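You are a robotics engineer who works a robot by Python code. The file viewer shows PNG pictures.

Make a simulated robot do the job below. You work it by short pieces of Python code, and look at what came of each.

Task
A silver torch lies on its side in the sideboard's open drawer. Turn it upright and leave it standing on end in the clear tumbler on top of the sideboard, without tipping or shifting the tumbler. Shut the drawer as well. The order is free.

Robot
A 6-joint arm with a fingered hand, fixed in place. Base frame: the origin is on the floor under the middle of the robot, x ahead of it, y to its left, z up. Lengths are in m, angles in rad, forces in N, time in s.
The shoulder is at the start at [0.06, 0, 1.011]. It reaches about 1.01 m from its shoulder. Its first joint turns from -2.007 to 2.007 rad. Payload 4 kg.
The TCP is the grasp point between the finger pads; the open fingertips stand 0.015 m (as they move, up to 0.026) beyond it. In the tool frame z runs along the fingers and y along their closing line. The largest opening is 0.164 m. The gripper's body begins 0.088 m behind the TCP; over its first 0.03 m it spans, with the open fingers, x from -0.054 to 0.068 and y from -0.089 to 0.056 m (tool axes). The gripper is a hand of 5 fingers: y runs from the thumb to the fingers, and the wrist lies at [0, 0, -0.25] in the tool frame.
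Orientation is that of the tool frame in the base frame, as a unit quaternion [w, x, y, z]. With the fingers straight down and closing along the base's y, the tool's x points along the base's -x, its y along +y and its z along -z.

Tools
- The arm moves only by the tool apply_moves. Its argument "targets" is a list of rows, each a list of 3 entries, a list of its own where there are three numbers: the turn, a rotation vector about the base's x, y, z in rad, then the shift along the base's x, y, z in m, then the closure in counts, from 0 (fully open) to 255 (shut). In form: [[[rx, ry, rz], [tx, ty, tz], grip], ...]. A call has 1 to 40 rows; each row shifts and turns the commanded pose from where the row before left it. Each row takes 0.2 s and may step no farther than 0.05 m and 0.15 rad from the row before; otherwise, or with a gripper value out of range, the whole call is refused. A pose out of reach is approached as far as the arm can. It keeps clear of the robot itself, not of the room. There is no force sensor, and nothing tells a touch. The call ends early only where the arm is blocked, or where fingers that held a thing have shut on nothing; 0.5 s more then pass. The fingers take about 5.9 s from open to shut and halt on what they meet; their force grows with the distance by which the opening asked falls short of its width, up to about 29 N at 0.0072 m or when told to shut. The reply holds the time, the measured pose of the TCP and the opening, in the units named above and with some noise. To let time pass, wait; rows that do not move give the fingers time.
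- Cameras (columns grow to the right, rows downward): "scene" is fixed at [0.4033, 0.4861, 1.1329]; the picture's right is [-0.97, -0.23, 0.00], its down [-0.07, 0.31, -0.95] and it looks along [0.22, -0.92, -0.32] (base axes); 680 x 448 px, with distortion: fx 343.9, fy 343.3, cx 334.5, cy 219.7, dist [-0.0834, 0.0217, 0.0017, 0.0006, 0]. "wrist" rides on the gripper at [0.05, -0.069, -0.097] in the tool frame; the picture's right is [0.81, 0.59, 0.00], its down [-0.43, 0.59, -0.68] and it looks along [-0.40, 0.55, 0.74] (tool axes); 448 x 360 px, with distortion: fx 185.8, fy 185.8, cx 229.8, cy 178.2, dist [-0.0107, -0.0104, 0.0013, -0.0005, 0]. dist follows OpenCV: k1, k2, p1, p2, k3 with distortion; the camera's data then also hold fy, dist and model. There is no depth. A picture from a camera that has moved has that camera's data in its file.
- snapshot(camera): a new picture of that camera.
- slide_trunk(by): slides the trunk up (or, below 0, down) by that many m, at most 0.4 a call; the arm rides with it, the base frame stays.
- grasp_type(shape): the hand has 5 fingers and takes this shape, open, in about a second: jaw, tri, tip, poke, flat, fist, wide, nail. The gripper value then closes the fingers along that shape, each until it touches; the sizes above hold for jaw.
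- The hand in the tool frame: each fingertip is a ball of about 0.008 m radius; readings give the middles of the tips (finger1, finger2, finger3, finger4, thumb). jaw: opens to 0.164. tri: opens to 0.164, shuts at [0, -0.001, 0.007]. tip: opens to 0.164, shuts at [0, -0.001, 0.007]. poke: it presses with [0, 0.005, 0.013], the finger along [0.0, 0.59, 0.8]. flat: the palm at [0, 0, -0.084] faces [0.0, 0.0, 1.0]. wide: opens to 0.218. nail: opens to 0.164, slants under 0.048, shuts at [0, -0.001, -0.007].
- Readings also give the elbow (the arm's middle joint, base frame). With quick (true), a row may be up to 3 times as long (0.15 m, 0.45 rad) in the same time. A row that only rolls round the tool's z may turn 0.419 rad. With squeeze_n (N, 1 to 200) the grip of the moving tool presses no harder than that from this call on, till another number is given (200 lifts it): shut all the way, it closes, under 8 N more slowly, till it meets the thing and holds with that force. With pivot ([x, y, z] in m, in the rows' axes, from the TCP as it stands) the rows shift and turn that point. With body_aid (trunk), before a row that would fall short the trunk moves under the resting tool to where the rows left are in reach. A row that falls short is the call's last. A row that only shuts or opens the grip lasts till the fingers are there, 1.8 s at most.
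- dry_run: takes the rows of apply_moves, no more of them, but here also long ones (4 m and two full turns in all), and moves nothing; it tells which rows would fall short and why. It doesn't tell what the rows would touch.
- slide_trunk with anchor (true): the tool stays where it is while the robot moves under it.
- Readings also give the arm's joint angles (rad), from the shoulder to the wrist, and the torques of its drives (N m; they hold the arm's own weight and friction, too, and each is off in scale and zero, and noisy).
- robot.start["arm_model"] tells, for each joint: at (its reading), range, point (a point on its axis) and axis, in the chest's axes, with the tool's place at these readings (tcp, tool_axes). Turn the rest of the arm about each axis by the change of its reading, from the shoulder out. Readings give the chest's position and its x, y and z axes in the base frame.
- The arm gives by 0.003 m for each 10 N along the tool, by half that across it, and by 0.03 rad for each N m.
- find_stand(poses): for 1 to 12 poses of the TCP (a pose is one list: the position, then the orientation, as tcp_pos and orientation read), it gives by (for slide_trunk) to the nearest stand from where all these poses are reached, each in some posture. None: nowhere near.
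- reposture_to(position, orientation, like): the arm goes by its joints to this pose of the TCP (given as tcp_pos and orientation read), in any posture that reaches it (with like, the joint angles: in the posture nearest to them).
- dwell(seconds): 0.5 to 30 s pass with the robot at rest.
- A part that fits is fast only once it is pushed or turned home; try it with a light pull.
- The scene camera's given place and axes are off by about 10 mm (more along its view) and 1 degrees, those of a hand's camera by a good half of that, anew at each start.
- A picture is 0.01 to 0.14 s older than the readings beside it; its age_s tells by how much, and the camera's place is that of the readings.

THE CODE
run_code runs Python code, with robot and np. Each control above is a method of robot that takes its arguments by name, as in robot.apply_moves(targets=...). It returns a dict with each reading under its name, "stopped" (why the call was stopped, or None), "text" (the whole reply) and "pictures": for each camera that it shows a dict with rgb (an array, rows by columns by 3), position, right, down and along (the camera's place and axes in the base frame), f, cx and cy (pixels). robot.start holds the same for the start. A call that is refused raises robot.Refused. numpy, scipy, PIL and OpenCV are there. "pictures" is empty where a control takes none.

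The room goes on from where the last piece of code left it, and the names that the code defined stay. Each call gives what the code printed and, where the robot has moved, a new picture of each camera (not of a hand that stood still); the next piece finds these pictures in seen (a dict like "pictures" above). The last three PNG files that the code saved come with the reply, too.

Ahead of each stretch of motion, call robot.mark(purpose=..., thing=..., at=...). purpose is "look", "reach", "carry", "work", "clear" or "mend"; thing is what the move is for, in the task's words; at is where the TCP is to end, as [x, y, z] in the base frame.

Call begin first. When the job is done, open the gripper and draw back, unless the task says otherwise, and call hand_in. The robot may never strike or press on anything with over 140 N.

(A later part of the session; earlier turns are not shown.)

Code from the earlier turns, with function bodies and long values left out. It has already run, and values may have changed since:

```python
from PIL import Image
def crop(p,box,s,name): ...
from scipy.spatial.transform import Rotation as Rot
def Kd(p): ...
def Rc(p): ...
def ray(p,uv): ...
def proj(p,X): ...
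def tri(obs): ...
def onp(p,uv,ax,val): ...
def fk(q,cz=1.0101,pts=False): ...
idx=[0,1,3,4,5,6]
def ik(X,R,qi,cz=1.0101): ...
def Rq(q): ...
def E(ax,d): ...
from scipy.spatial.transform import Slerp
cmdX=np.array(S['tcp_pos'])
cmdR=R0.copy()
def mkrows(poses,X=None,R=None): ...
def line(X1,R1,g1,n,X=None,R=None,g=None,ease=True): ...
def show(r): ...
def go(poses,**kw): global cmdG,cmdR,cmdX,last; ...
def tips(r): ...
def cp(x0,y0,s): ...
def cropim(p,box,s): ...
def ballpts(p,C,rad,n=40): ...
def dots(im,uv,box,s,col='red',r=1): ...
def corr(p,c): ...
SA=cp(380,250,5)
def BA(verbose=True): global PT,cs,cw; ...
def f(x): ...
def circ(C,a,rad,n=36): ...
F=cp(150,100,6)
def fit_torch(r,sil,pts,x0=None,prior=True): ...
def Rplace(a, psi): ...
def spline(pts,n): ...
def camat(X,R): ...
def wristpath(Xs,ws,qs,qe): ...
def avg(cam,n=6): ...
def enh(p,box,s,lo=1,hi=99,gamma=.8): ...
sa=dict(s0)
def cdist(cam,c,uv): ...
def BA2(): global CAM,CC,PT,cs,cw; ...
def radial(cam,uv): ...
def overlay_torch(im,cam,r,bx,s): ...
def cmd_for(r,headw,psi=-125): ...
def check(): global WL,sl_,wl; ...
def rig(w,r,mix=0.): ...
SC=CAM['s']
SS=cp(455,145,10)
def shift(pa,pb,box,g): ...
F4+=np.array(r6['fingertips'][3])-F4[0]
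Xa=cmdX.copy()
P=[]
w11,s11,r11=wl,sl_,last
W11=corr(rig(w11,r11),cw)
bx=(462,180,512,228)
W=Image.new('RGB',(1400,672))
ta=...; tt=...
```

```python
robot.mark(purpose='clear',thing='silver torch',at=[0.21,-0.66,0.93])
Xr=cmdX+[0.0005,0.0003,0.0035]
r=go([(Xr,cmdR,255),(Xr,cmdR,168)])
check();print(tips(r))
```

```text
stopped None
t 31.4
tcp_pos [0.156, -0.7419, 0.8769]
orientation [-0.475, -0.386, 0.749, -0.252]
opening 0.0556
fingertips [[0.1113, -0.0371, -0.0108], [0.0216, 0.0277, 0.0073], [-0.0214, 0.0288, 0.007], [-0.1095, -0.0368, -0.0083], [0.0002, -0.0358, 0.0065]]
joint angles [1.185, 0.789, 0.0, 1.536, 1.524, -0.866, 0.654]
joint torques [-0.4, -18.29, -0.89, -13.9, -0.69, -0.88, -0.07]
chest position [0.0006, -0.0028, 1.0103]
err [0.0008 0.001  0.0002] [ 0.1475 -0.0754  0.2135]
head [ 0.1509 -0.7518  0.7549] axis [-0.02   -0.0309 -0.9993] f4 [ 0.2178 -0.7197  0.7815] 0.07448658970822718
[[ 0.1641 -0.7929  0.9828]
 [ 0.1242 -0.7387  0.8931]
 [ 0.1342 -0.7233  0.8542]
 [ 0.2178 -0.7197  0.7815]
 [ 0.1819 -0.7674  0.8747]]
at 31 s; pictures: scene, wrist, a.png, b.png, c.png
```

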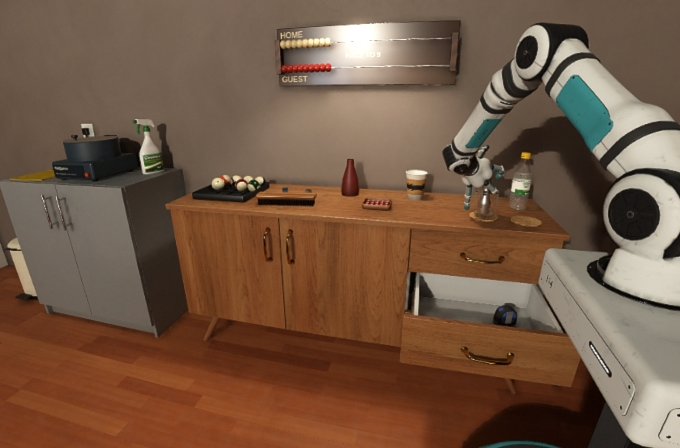

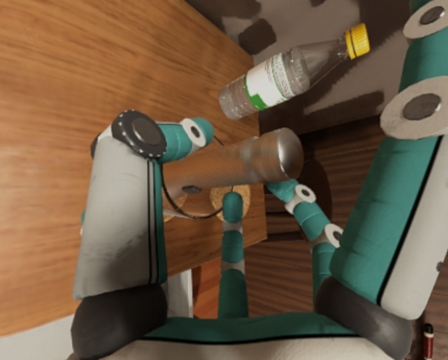

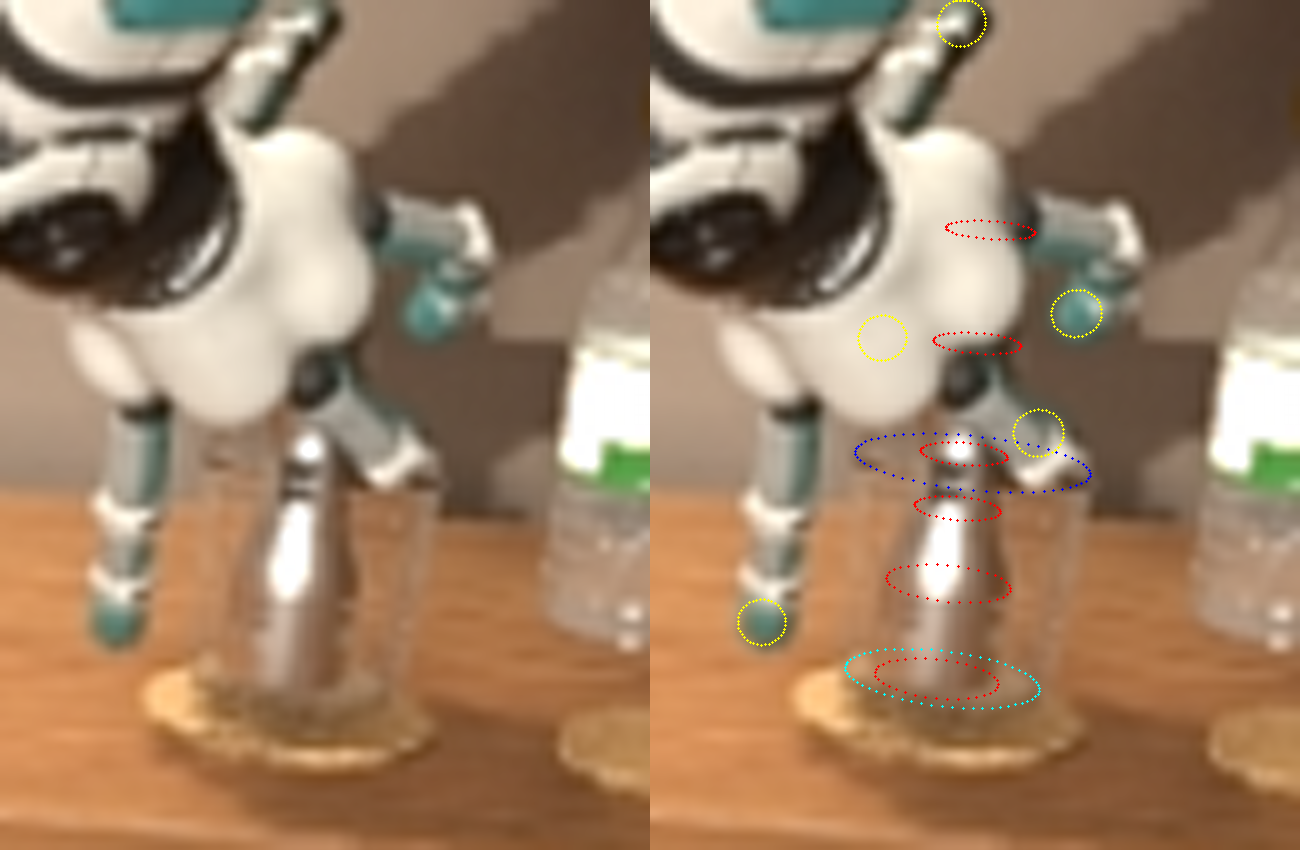

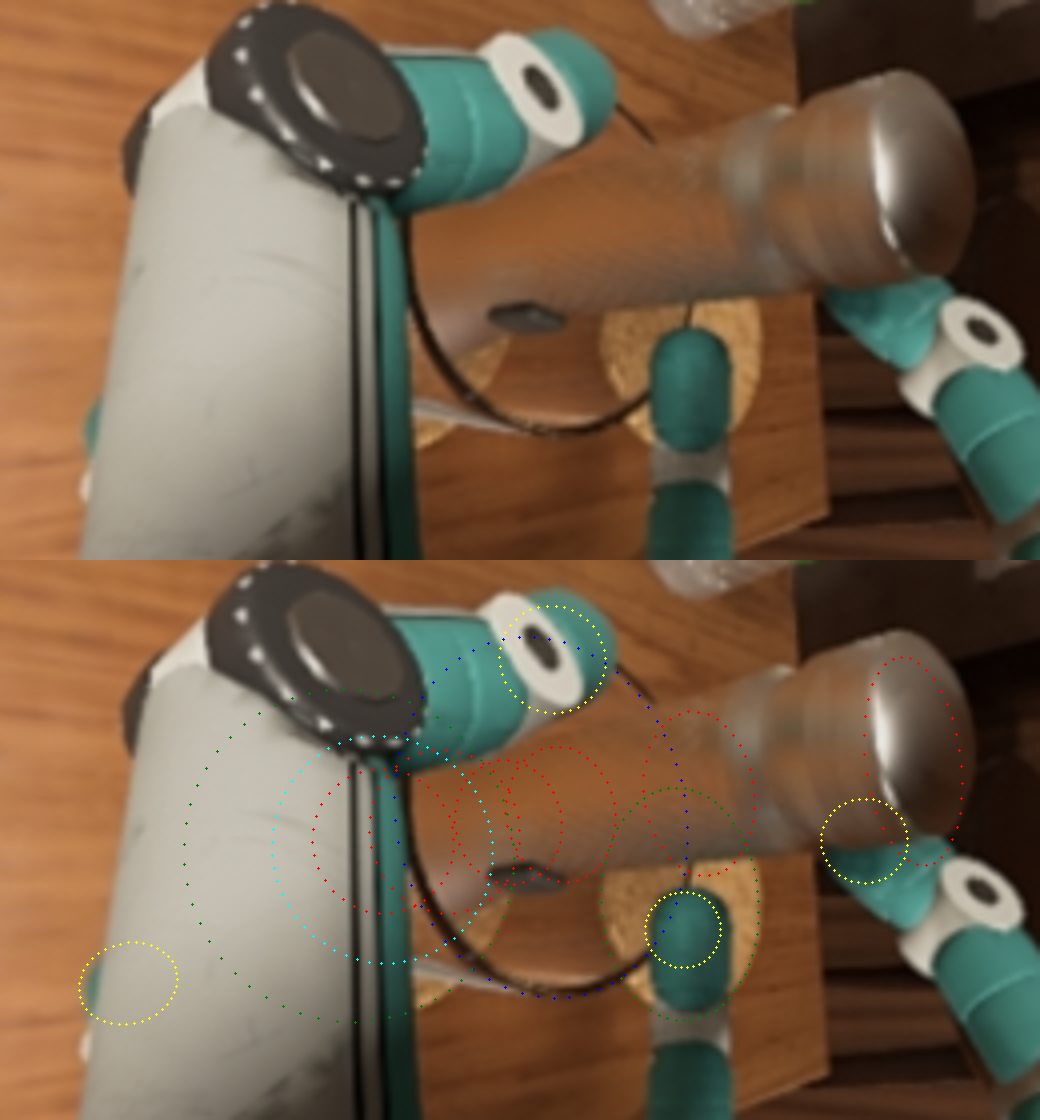

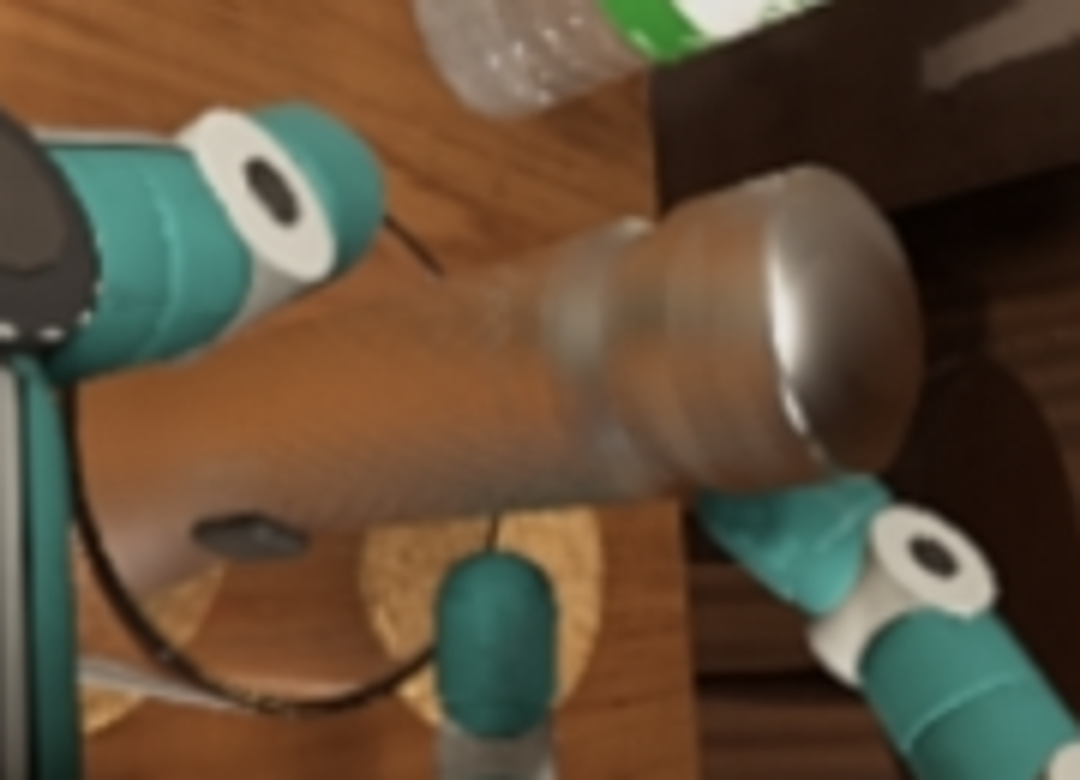

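```python
r12=last
for z in (.84,.86,.88,.9): print(z,onp(SC,(547,251),2,z),onp(SC,(648,385),2,z))
print('front',[onp(SC,SA(*p),1,-0.363) for p in [(120,325),(100,560),(955,685),(422,497),(652,527)]])
print('top drawer',[onp(SC,SA(*p),1,-0.643) for p in [(143,107),(790,170)]])
def Rtool(zd,up=(0,-0.3,1)):
    z=np.array(zd,float);z/=np.linalg.norm(z);x=np.array(up,float);x-=z*(x@z);x/=np.linalg.norm(x);return np.stack([x,np.cross(z,x),z],1)
q=np.array(r12['joint angles'])
for zd in [(-.35,-.62,-.70),(-.25,-.7,-.67),(-.45,-.7,-.55),(-.2,-.55,-.8)]:
    R=Rtool(zd,(-.2,-.5,.8));print(zd,np.degrees(Rot.from_matrix(R@cmdR.T).magnitude()))
    for X in ([.28,-.30,.62],[.28,-.30,.49],[.28,-.45,.49],[.28,-.63,.49]):
        qq,e=ik(np.array(X),R,q);print('  ',X,qq[idx],round(e,4),'wrist',np.array(X)-.25*R[:,2],'cam',R@[.05,-.069,-.097])
```

```text
0.84 [ 0.105  -0.2442  0.84  ] [0.105  0.1295 0.84  ]
0.86 [ 0.1231 -0.1969  0.86  ] [0.123  0.1529 0.86  ]
0.88 [ 0.1411 -0.1496  0.88  ] [0.1411 0.1762 0.88  ]
0.9 [ 0.1592 -0.1023  0.9   ] [0.1591 0.1995 0.9   ]
front [array([ 0.4   , -0.363 ,  0.5529]), array([ 0.4007, -0.363 ,  0.378 ]), array([-0.0882, -0.363 ,  0.3755]), array([ 0.2196, -0.363 ,  0.4598]), array([ 0.0926, -0.363 ,  0.4598])]
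top drawer [array([ 0.3998, -0.643 ,  0.5474]), array([-0.0403, -0.643 ,  0.548 ])]
(-0.35, -0.62, -0.7) 21.869280659269673
   [0.28, -0.3, 0.62] [ 0.4415  0.8984  2.2422  1.6436 -0.7934  1.4943] 0.0 wrist [ 0.3676 -0.1448  0.7953] cam [ 0.0818 -0.0027  0.0998]
   [0.28, -0.3, 0.49] [ 0.4413  1.288   1.9742  1.5238 -0.7918  1.6651] 0.0 wrist [ 0.3676 -0.1448  0.6653] cam [ 0.0818 -0.0027  0.0998]
   [0.28, -0.45, 0.49] [ 0.7654  1.3078  1.7439  1.4072 -0.7747  1.3709] 0.0 wrist [ 0.3676 -0.2948  0.6653] cam [ 0.0818 -0.0027  0.0998]
   [0.28, -0.63, 0.49] [ 0.9969  1.4549  1.2371  1.5811 -0.6829  0.8398] 0.0 wrist [ 0.3676 -0.4748  0.6653] cam [ 0.0818 -0.0027  0.0998]
(-0.25, -0.7, -0.67) 22.887802841194304
   [0.28, -0.3, 0.62] [ 0.4188  0.9183  2.3081  1.4191 -0.8464  1.7056] 0.0 wrist [ 0.3425 -0.1251  0.7874] cam [0.0766 0.0126 0.1032]
   [0.28, -0.3, 0.49] [ 0.4185  1.3166  2.0263  1.3205 -0.8696  1.8565] 0.0 wrist [ 0.3425 -0.1251  0.6574] cam [0.0766 0.0126 0.1032]
   [0.28, -0.45, 0.49] [ 0.7736  1.3168  1.8151  1.1476 -0.8326  1.5806] 0.0 wrist [ 0.3425 -0.2751  0.6574] cam [0.0766 0.0126 0.1032]
   [0.28, -0.63, 0.49] [ 1.0164  1.4308  1.3453  1.2491 -0.6579  1.1183] 0.0 wrist [ 0.3425 -0.4551  0.6574] cam [0.0766 0.0126 0.1032]
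(-0.45, -0.7, -0.55) 11.91174771898562
   [0.28, -0.3, 0.62] [ 0.3596  1.0172  2.1358  1.7747 -0.9838  1.4785] 0.0 wrist [ 0.3928 -0.1246  0.7578] cam [0.0933 0.0084 0.0889]
   [0.28, -0.3, 0.49] [ 0.3594  1.3938  1.8417  1.72   -0.9693  1.5766] 0.0 wrist [ 0.3928 -0.1246  0.6278] cam [0.0933 0.0084 0.0889]
   [0.28, -0.45, 0.49] [ 0.691   1.4146  1.6331  1.5132 -0.9778  1.3526] 0.0 wrist [ 0.3928 -0.2746  0.6278] cam [0.0933 0.0084 0.0889]
   [0.28, -0.63, 0.49] [ 0.9398  1.5593  1.1346  1.5295 -0.8923  0.9199] 0.0 wrist [ 0.3928 -0.4546  0.6278] cam [0.0933 0.0084 0.0889]
(-0.2, -0.55, -0.8) 32.528733001602745
   [0.28, -0.3, 0.62] [ 0.5397  0.8055  2.3505  1.3598 -0.6339  1.6143] 0.0 wrist [ 0.3304 -0.1613  0.8218] cam [ 0.0694 -0.0083  0.1086]
   [0.28, -0.3, 0.49] [ 0.5394  1.2145  2.0962  1.1684 -0.6809  1.856 ] 0.0 wrist [ 0.3304 -0.1613  0.6918] cam [ 0.0694 -0.0083  0.1086]
   [0.28, -0.45, 0.49] [ 0.8569  1.2276  1.8445  1.1497 -0.5998  1.4829] 0.0 wrist [ 0.3304 -0.3113  0.6918] cam [ 0.0694 -0.0083  0.1086]
   [0.28, -0.63, 0.49] [ 1.0687  1.3742  1.328   1.5507 -0.4594  0.7854] 0.0 wrist [ 0.3304 -0.4913  0.6918] cam [ 0.0694 -0.0083  0.1086]
at 31 s; pictures: none, as the robot has not moved
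```

```python
zt=cmdR[:,2];Xb=cmdX-0.14*zt;print(zt,Xb)
robot.mark(purpose='clear',thing='silver torch',at=Xb.tolist())
P=[]
for i in range(1,9):
    u=i/8;s_=.2*u+.8*(3*u*u-2*u**3);P.append((cmdX-0.14*s_*zt,cmdR,168))
r=go(P)
robot.mark(purpose='reach',thing='drawer',at=[0.29,-0.32,0.485])
r=robot.grasp_type(shape='fist');show(r);last=r;cmdG=0
```

```text
[-0.5208 -0.744  -0.4186] [ 0.2281 -0.6388  0.9353]
stopped None
t 33.4
tcp_pos [0.2302, -0.6378, 0.9349]
orientation [-0.477, -0.384, 0.75, -0.251]
opening 0.0556
fingertips [[0.1131, -0.0366, -0.0108], [0.0216, 0.0277, 0.0073], [-0.0214, 0.0288, 0.007], [-0.1128, -0.0359, -0.0112], [0.0002, -0.0358, 0.0065]]
joint angles [0.984, 0.56, 0.0, 1.766, 1.663, -1.016, 0.658]
joint torques [-0.29, -15.66, -0.85, -13.61, -0.7, -0.88, -0.12]
chest position [0.0002, -0.0011, 1.0103]
err [ 0.0021  0.001  -0.0004] [ 0.0648  0.0281 -0.1147]
stopped None
t 35.0
tcp_pos [0.2301, -0.638, 0.9347]
orientation [-0.477, -0.384, 0.75, -0.251]
opening 0.0002
fingertips [[0.0065, 0.0056, 0.0012], [-0.004, -0.0024, -0.0068], [-0.003, -0.0138, -0.0125], [0.0169, -0.0132, -0.0234], [-0.0004, 0.0222, -0.0322]]
joint angles [0.984, 0.56, 0.0, 1.765, 1.665, -1.016, 0.658]
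joint torques [-0.55, -16.07, -0.92, -13.04, -0.8, -0.82, -0.1]
chest position [0.0002, -0.0011, 1.0103]
at 35 s; pictures: scene, wrist
```

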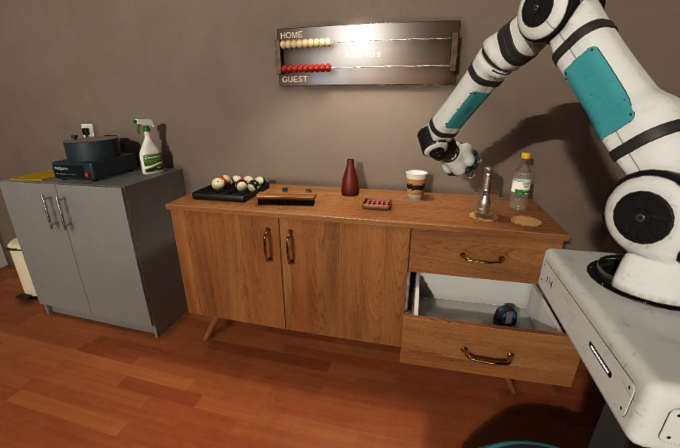

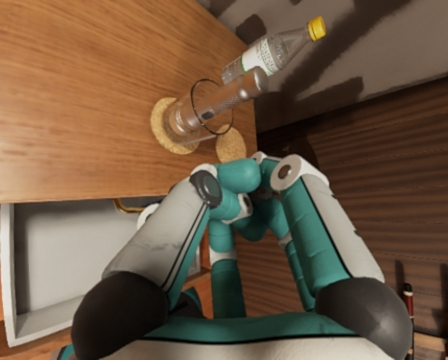

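```python
w13,s13,r13=seen['wrist'],seen['scene'],last
W13=corr(rig(w13,r13,.4),cw);bx=(135,50,285,175);im=cropim(w13,bx,7)
dots(im,proj(W13,circ(CC['rim'][:3],[0,0,1],CC['rim'][3],60)),bx,7,'blue');dots(im,proj(W13,circ(CC['co'][:3],[0,0,1],CC['co'][3],60)),bx,7,'green');im.save('a.png')
Rd=Rtool((-.35,-.75,-.56),(-.2,-.5,.8))
Xs,ss=spline([cmdX,[0.262,-0.47,0.84],[0.285,-0.335,0.66],[0.29,-0.313,0.54],[0.29,-0.325,0.485]],22)
sl=Slerp([0,1],Rot.from_matrix([cmdR,Rd]))
P=[(x,sl(min(1,s_)).as_matrix(),0) for x,s_ in zip(Xs,ss)]
print(Xs[-9:],max(np.linalg.norm(r_[1]) for r_ in mkrows(P)))
d=robot.dry_run(targets=mkrows(P+line([.29,-.635,.485],Rd,0,10,*P[-1])));print(d['text'])
if 'every row is in reach' in d['text']: r=go(P)
```

```text
[[ 0.2841 -0.3405  0.6729]
 [ 0.2862 -0.3276  0.6406]
 [ 0.2879 -0.3184  0.6092]
 [ 0.2891 -0.3133  0.5797]
 [ 0.2898 -0.3121  0.553 ]
 [ 0.2901 -0.3144  0.5298]
 [ 0.2901 -0.3183  0.5105]
 [ 0.2901 -0.3221  0.4954]
 [ 0.29   -0.325   0.485 ]] 0.037265737075062845
every row is in reach
fingertips at the last pose, as now bent (base frame): [[0.285, -0.636, 0.49], [0.297, -0.628, 0.486], [0.309, -0.629, 0.49], [0.308, -0.631, 0.512], [0.283, -0.602, 0.504]]
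stopped None
t 39.9
tcp_pos [0.2913, -0.3247, 0.4858]
orientation [-0.401, -0.484, 0.738, -0.246]
opening 0.0002
fingertips [[-0.0031, 0.0106, -0.0063], [-0.0129, -0.0012, -0.0173], [-0.0117, -0.0159, -0.0156], [0.0176, -0.0108, -0.0266], [-0.0006, 0.0204, -0.0398]]
joint angles [0.405, 1.401, 0.0, 1.855, 1.531, -0.979, 1.681]
joint torques [-0.58, -15.63, -0.89, -0.16, -0.01, -1.26, -0.08]
chest position [0.0027, 0.0003, 1.0106]
err [0.0013 0.0003 0.0008] [-0.2061  0.0373 -0.2336]
at 40 s; pictures: scene, wrist, a.png
```

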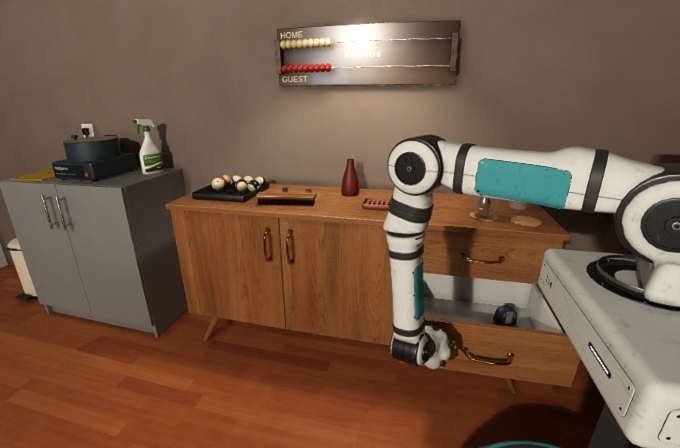

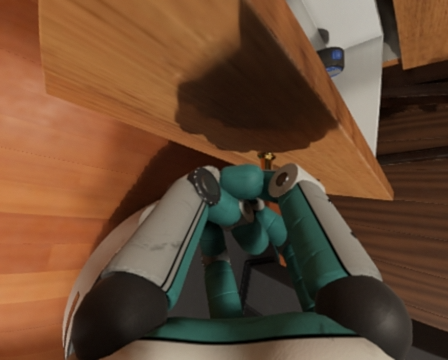

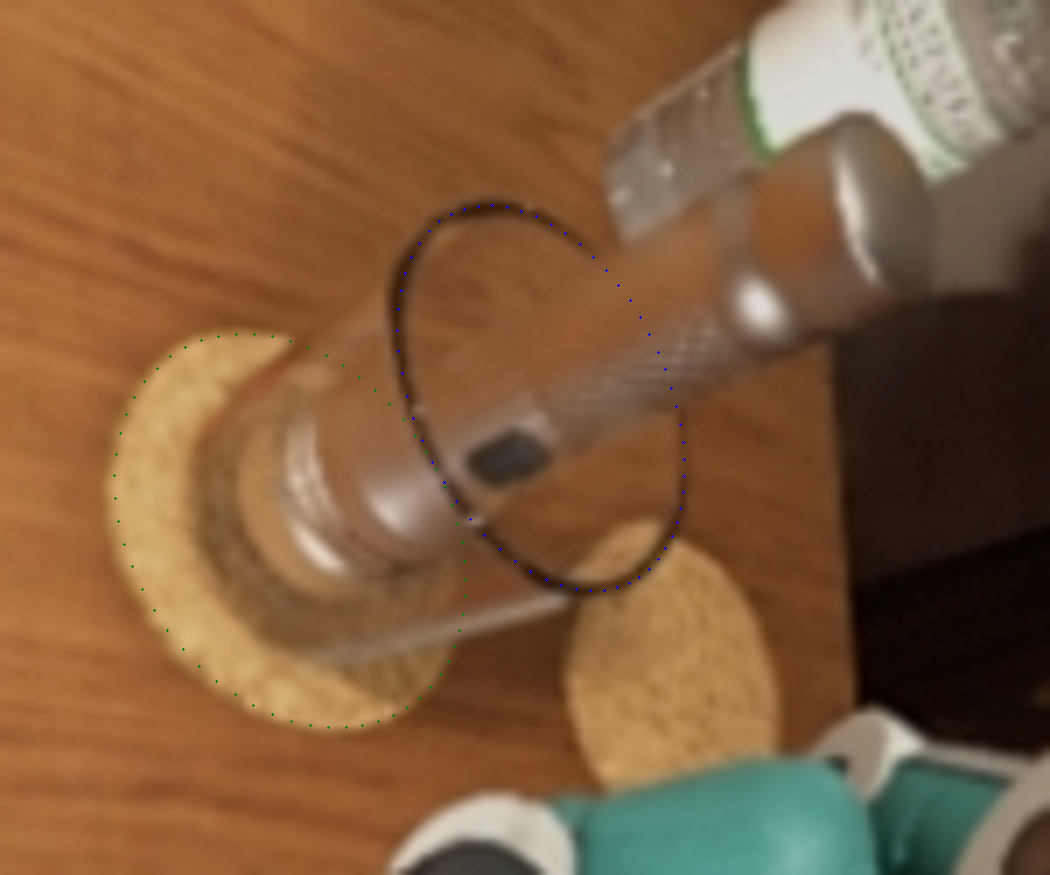

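```python
w14,s14,r14=seen['wrist'],seen['scene'],last
robot.mark(purpose='work',thing='drawer',at=[0.29,-0.635,0.485])
st=[.005,.007,.007,.007,.007,.008,.01,.013,.016,.018,.02,.02,.02,.02,.02,.019,.017,.014,.011,.007,.004]
ys=cmdX[1]-np.cumsum(st);print(ys[-1])
r=go([(np.array([.29,y,.485]),Rd,0) for y in ys])
```

```text
-0.595
stopped None
t 44.6
tcp_pos [0.2914, -0.588, 0.4866]
orientation [-0.402, -0.486, 0.735, -0.249]
opening 0.0002
fingertips [[-0.0031, 0.0106, -0.0063], [-0.0128, -0.0008, -0.0171], [-0.0117, -0.0159, -0.0156], [0.0174, -0.011, -0.0271], [-0.0003, 0.0211, -0.0411]]
joint angles [0.899, 1.492, 0.0, 1.351, 1.316, -0.878, 1.192]
joint torques [2.04, -19.97, -0.97, -13.04, -1.43, -1.26, -0.18]
chest position [0.0022, 0.0003, 1.0107]
err [0.0014 0.007  0.0016] [-0.5083  0.1483  0.2116]
at 45 s; pictures: scene, wrist
```

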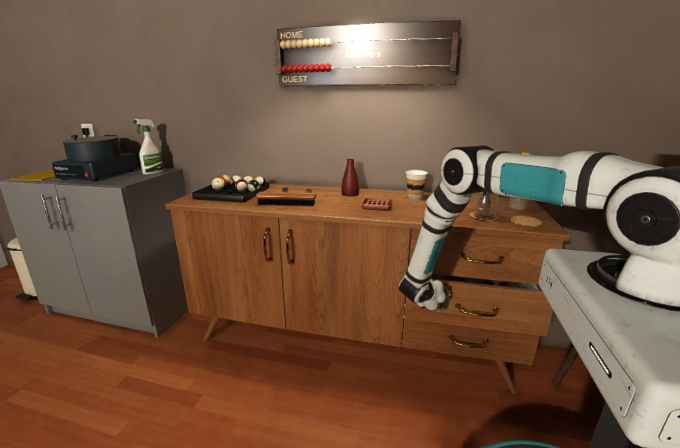

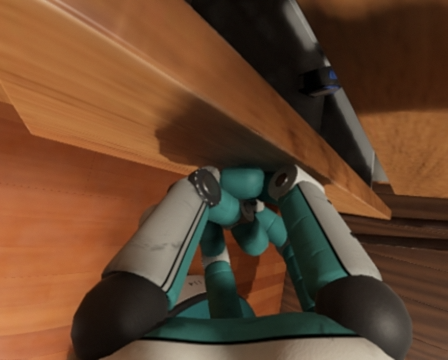

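```python
w15,s15,r15=seen['wrist'],seen['scene'],last
W15=corr(rig(w15,r15,.4),cw)
enh(w15,(170,0,430,240),4).save('a.png');crop(s15,(390,220,580,380),6,'b.png')
for n,uv in [('outer far',(390,218)),('top drawer far',(393,194))]: print(n,onp(W15,uv,0,-.088))
print('outer near bottom',onp(W15,(31,134),0,.4))
print('top drawer edge',[onp(W15,uv,2,.549) for uv in [(296,0),(340,100),(393,194)]])
print('inner top edge',[onp(W15,uv,2,.546) for uv in [(187,0),(290,106),(372,191)]])
```

```text
outer far [-0.088  -0.5943  0.5418]
top drawer far [-0.088  -0.641   0.5434]
outer near bottom [ 0.4    -0.5916  0.3775]
top drawer edge [array([ 0.3382, -0.6381,  0.549 ]), array([ 0.2877, -0.63  ,  0.549 ]), array([-0.0143, -0.6299,  0.549 ])]
inner top edge [array([ 0.37  , -0.6074,  0.546 ]), array([ 0.3278, -0.6065,  0.546 ]), array([ 0.1582, -0.6053,  0.546 ])]
at 45 s; pictures: a.png, b.png
```

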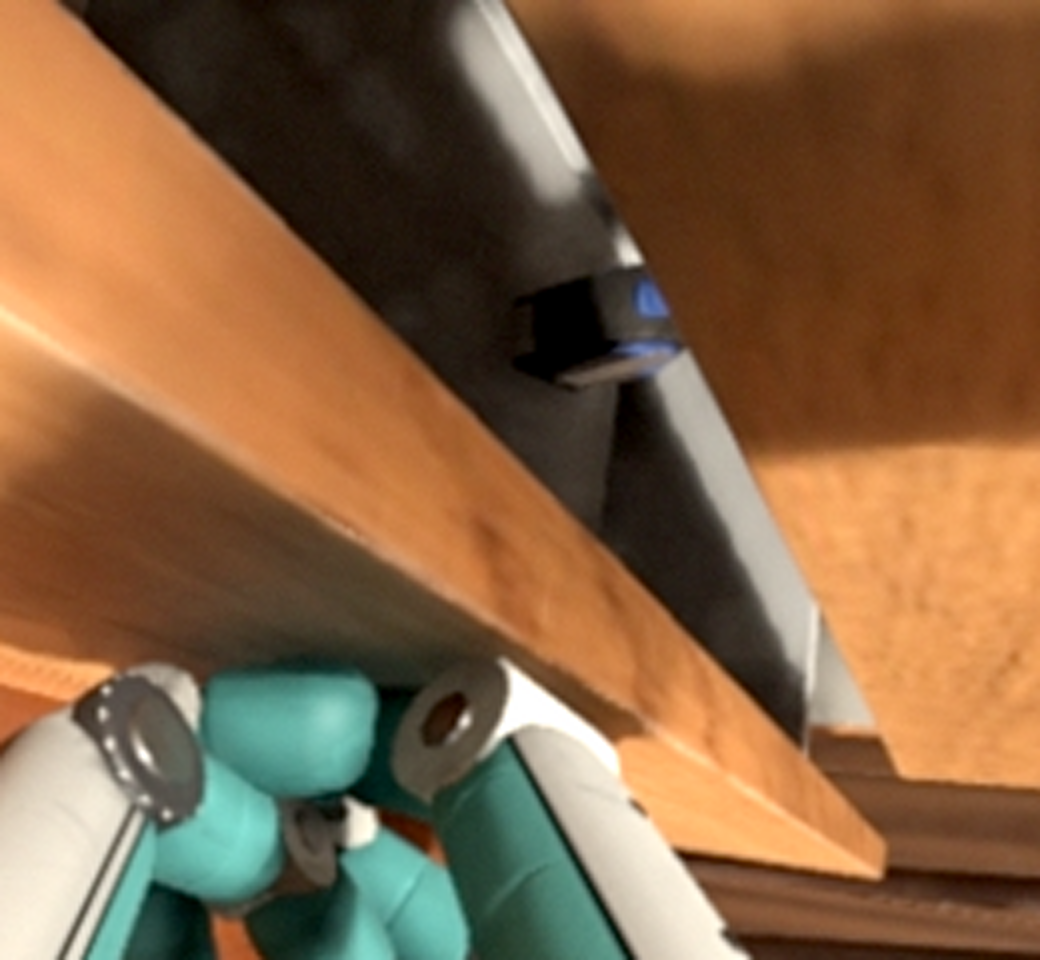

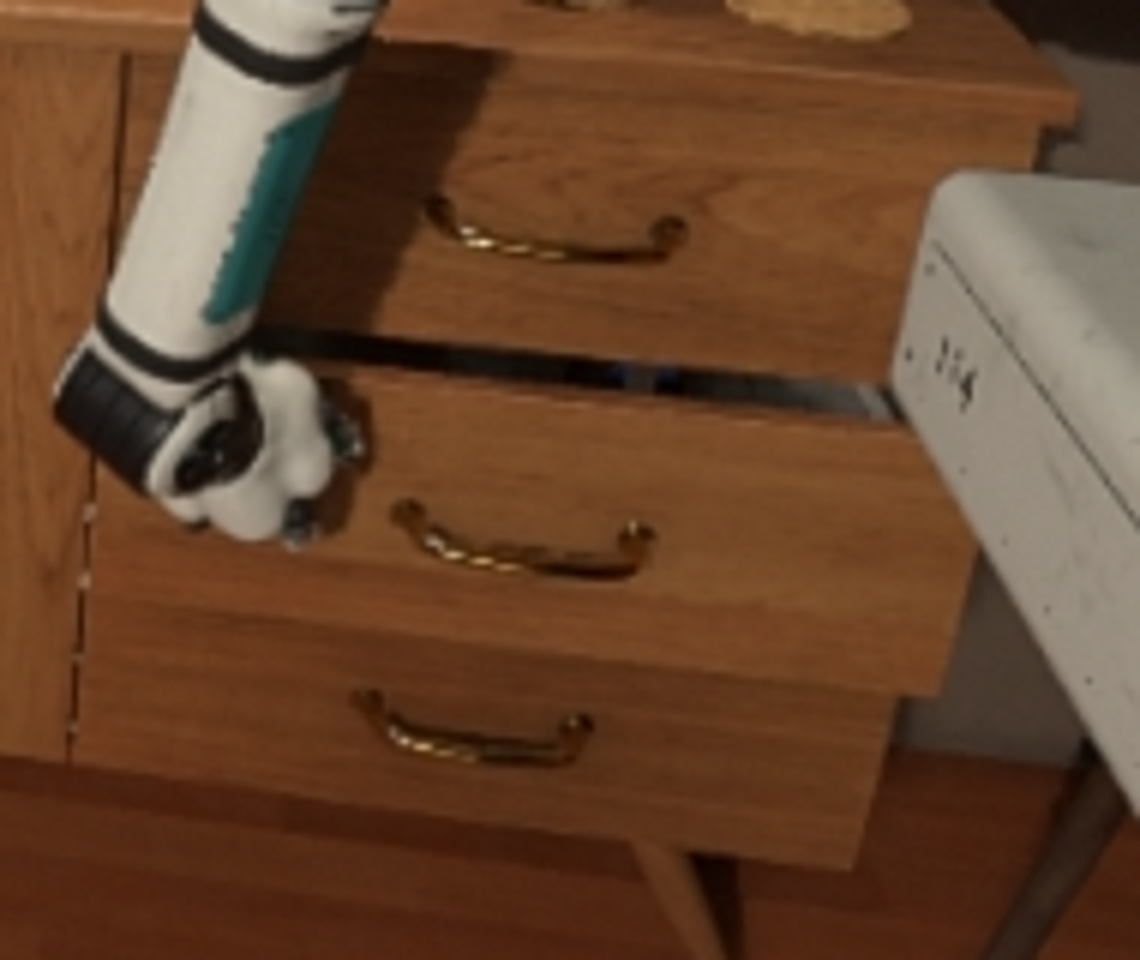

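```python
Rd2=Rtool((-.29,-.83,-.47),(-.2,-.5,.8));print(Rd2@[.068,-.089,-.088],Rd2@[.05,-.069,-.097])
P=line([.29,-.644,.485],Rd2,0,10)
print(robot.dry_run(targets=mkrows(P))['text'])
r=go(P)
```

```text
[0.0971 0.0132 0.1034] [0.0841 0.0354 0.0913]
every row is in reach
fingertips at the last pose, as now bent (base frame): [[0.284, -0.633, 0.486], [0.299, -0.624, 0.482], [0.313, -0.63, 0.483], [0.307, -0.632, 0.513], [0.284, -0.602, 0.504]]
stopped None
t 47.1
tcp_pos [0.2913, -0.6381, 0.4852]
orientation [-0.42, -0.486, 0.705, -0.302]
opening 0.0002
fingertips [[-0.0031, 0.0106, -0.0063], [-0.0128, -0.0008, -0.0171], [-0.0117, -0.0159, -0.0156], [0.0174, -0.0109, -0.0268], [0.0001, 0.0225, -0.0402]]
joint angles [0.955, 1.576, 0.0, 1.216, 1.152, -0.911, 1.232]
joint torques [1.8, -21.0, -0.78, -12.87, -1.15, -1.22, -0.16]
chest position [0.0009, 0.0001, 1.0101]
err [0.0013 0.0059 0.0002] [-0.2942  0.3754 -0.3063]
at 47 s; pictures: scene, wrist
```

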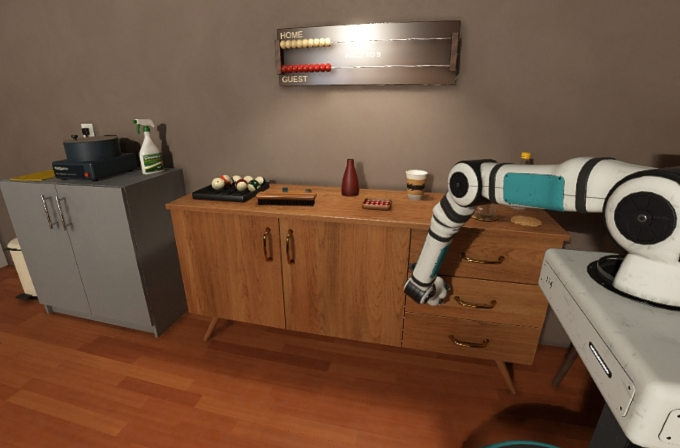

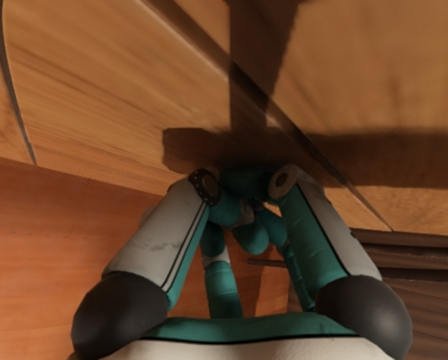

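```python
w16,s16,r16=seen['wrist'],seen['scene'],last
W16=corr(rig(w16,r16,.4),cw)
enh(w16,(120,0,410,245),4).save('a.png')
print([onp(W16,uv,2,.546) for uv in [(140,0),(175,0),(225,80),(228,55)]])
```

```text
[array([ 0.3775, -0.6383,  0.546 ]), array([ 0.3725, -0.6446,  0.546 ]), array([ 0.3572, -0.6372,  0.546 ]), array([ 0.3577, -0.6442,  0.546 ])]
at 47 s; pictures: a.png
```

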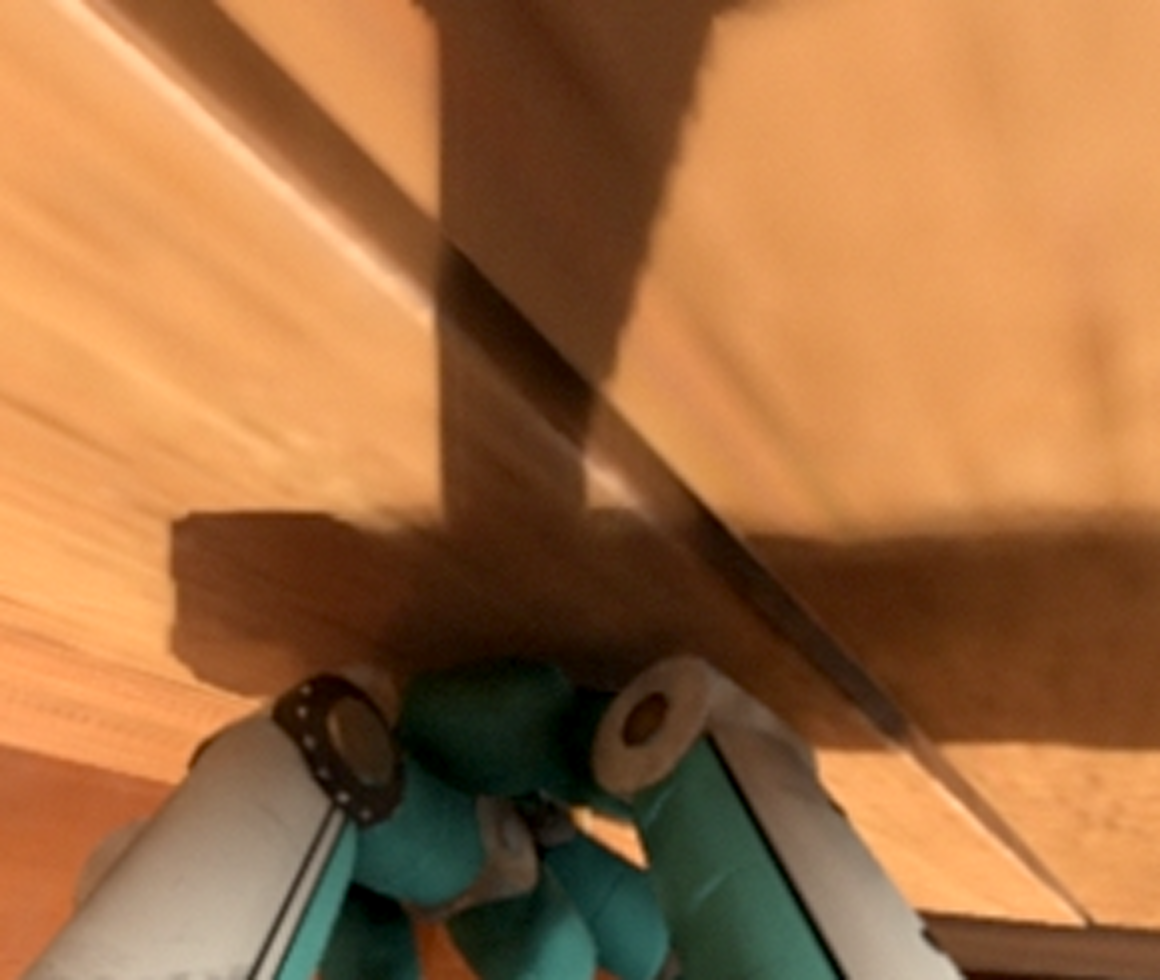

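```python
r=go(line([.29,-.649,.485],Rd2,0,3))
```

```text
stopped None
t 48.2
tcp_pos [0.2914, -0.6409, 0.4854]
orientation [-0.419, -0.488, 0.703, -0.304]
opening 0.0002
fingertips [[-0.0044, 0.0107, -0.0072], [-0.0128, -0.0008, -0.0171], [-0.0117, -0.0159, -0.0156], [0.0174, -0.0109, -0.0268], [0.0001, 0.0225, -0.0402]]
joint angles [0.958, 1.581, 0.0, 1.206, 1.152, -0.909, 1.227]
joint torques [2.36, -21.6, -0.77, -16.41, -1.6, -1.63, -0.17]
chest position [0.0013, 0.0003, 1.0102]
err [0.0014 0.0081 0.0004] [-0.3742  0.3474  0.097 ]
at 48 s; pictures: scene, wrist
```

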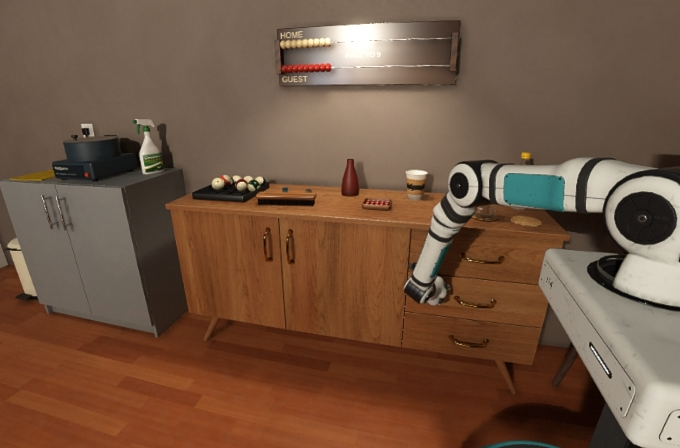

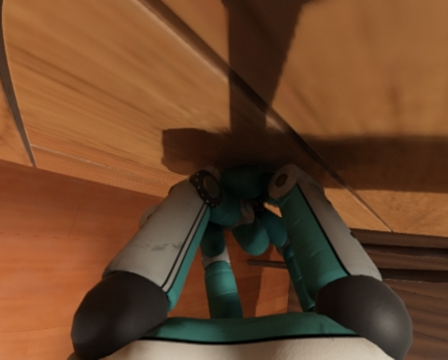

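```python
w17=seen['wrist'];enh(w17,(0,100,200,220),5).save('c.png')
robot.mark(purpose='clear',thing='drawer',at=[0.32,-0.44,0.68])
Xs,ss=spline([cmdX,[.297,-.55,.52],[.32,-.44,.68]],11)
P=[(x,Rd2,0) for x in Xs];print(Xs[:3])
r=go(P)
r=robot.grasp_type(shape='jaw');show(r);last=r
sf=avg('scene',4)
W=Image.new('RGB',(1200,800));bx=(455,145,555,235);W.paste(cropim(sa,bx,6),(0,0));W.paste(cropim(sf,bx,6),(600,0));W.save('a.png')
crop(sf,(390,220,580,380),6,'b.png')
print('rim shift L,R',shift(sa,sf,(474,187,479,194),[0,0]),shift(sa,sf,(495,189,501,197),[0,0]))
```

```text
[[ 0.2908 -0.6358  0.4883]
 [ 0.292  -0.6143  0.4939]
 [ 0.2938 -0.587   0.5025]]
stopped None
t 51.7
tcp_pos [0.3223, -0.4373, 0.6809]
orientation [-0.416, -0.489, 0.704, -0.302]
opening 0.0002
fingertips [[-0.0032, 0.0108, -0.0073], [-0.0128, -0.0008, -0.0171], [-0.0117, -0.0159, -0.0156], [0.0174, -0.0109, -0.0268], [0.0001, 0.0225, -0.0402]]
joint angles [0.602, 0.918, 0.0, 2.068, 1.391, -1.045, 1.419]
joint torques [-0.47, -15.59, -0.79, -4.97, -0.25, -1.42, -0.1]
chest position [0.0016, -0.0002, 1.0102]
err [0.0023 0.0027 0.0009] [0.0374 0.2039 0.1309]
stopped None
t 52.6
tcp_pos [0.3223, -0.4374, 0.6808]
orientation [-0.416, -0.489, 0.704, -0.302]
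opening 0.1589
fingertips [[0.0801, -0.0215, 0.0109], [0.0534, 0.0657, 0.0103], [-0.0567, 0.0614, 0.0096], [-0.0591, -0.0256, 0.0123], [0.0003, -0.0766, 0.0088]]
joint angles [0.602, 0.918, 0.0, 2.068, 1.391, -1.045, 1.419]
joint torques [-0.69, -15.35, -0.79, -5.06, -0.15, -1.43, -0.12]
chest position [0.0016, -0.0002, 1.0102]
rim shift L,R [ 0.0174 -0.0144] [-2.4903  5.2588]
at 53 s; pictures: scene, wrist, c.png, a.png, b.png
```

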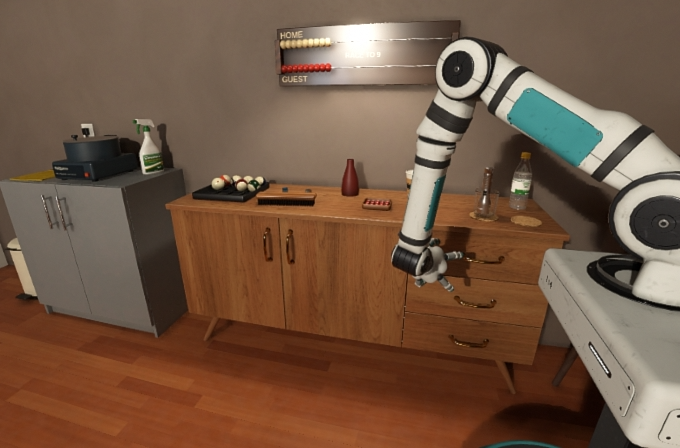

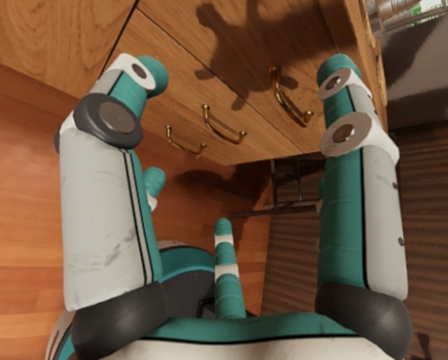

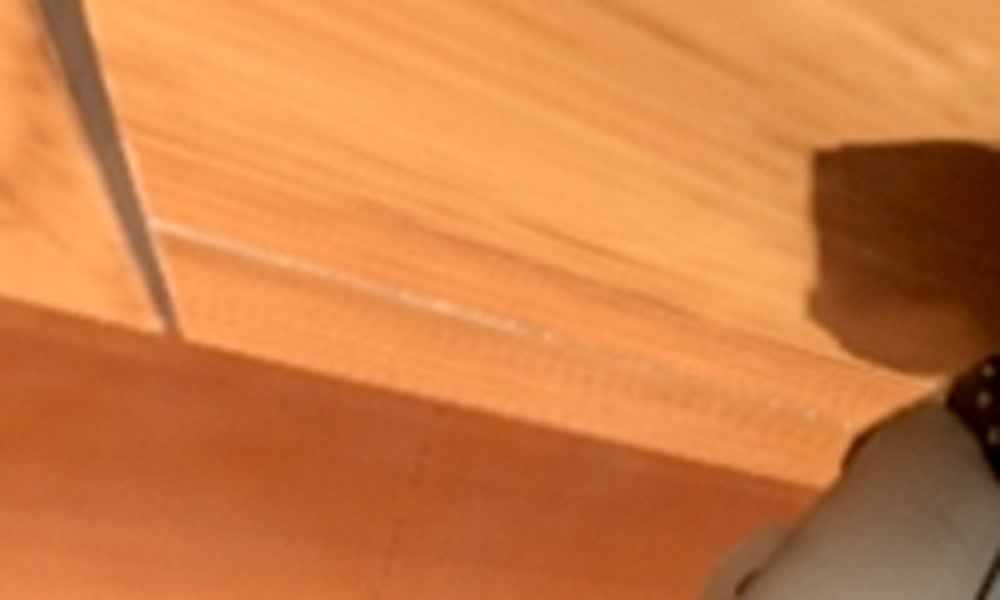

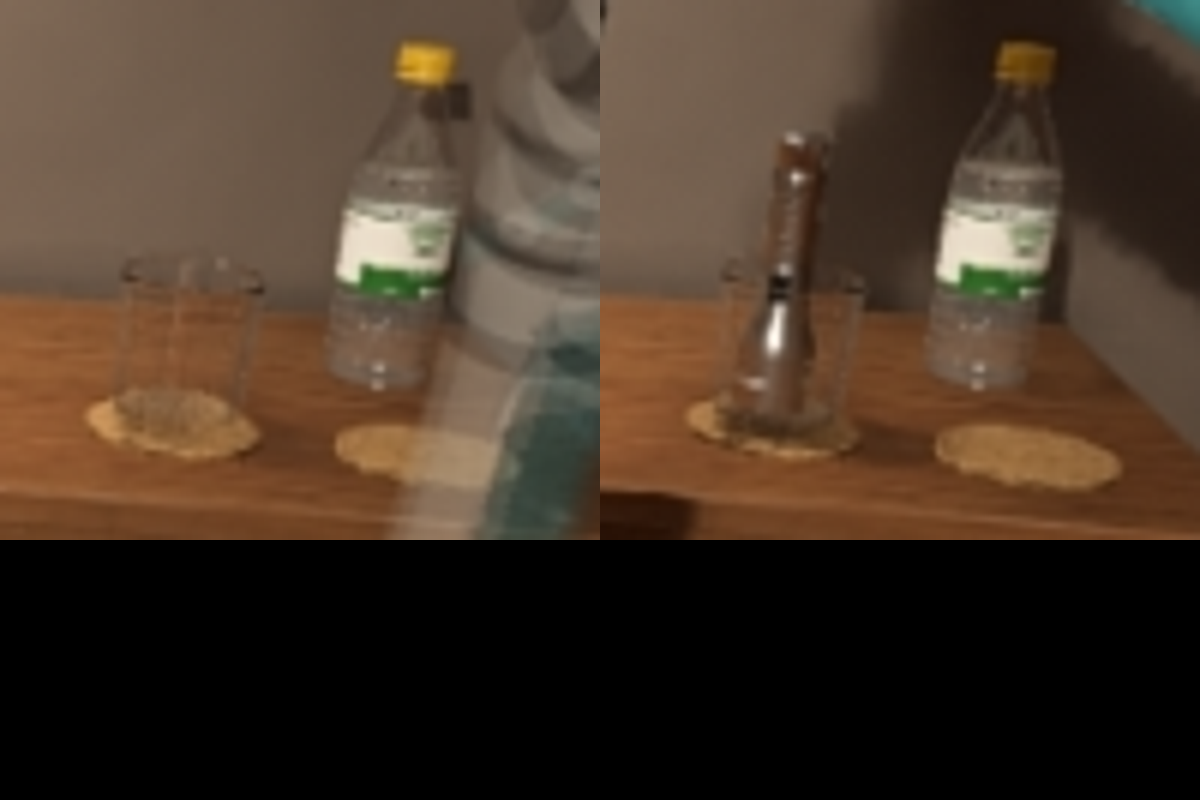

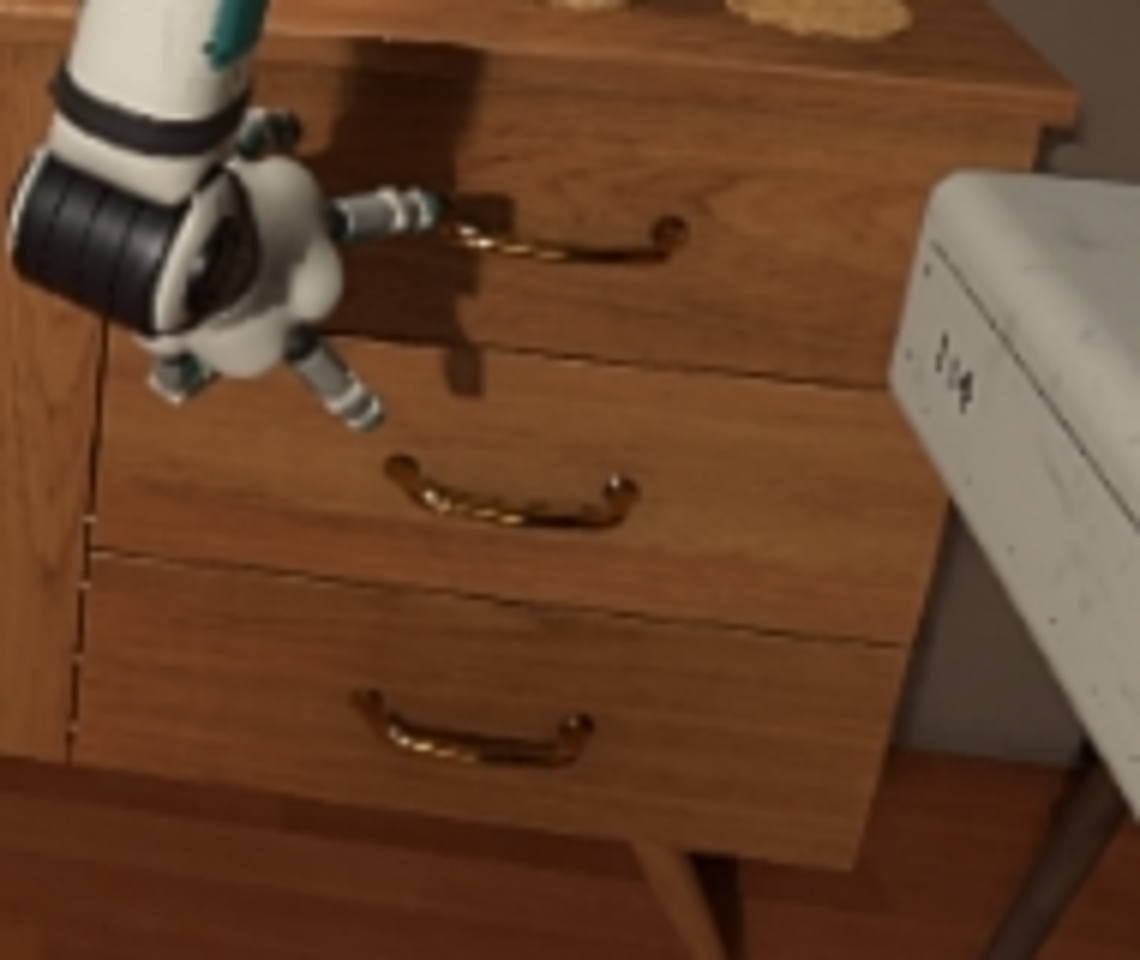

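Request:
hand_in()

```text
Handed in.
```

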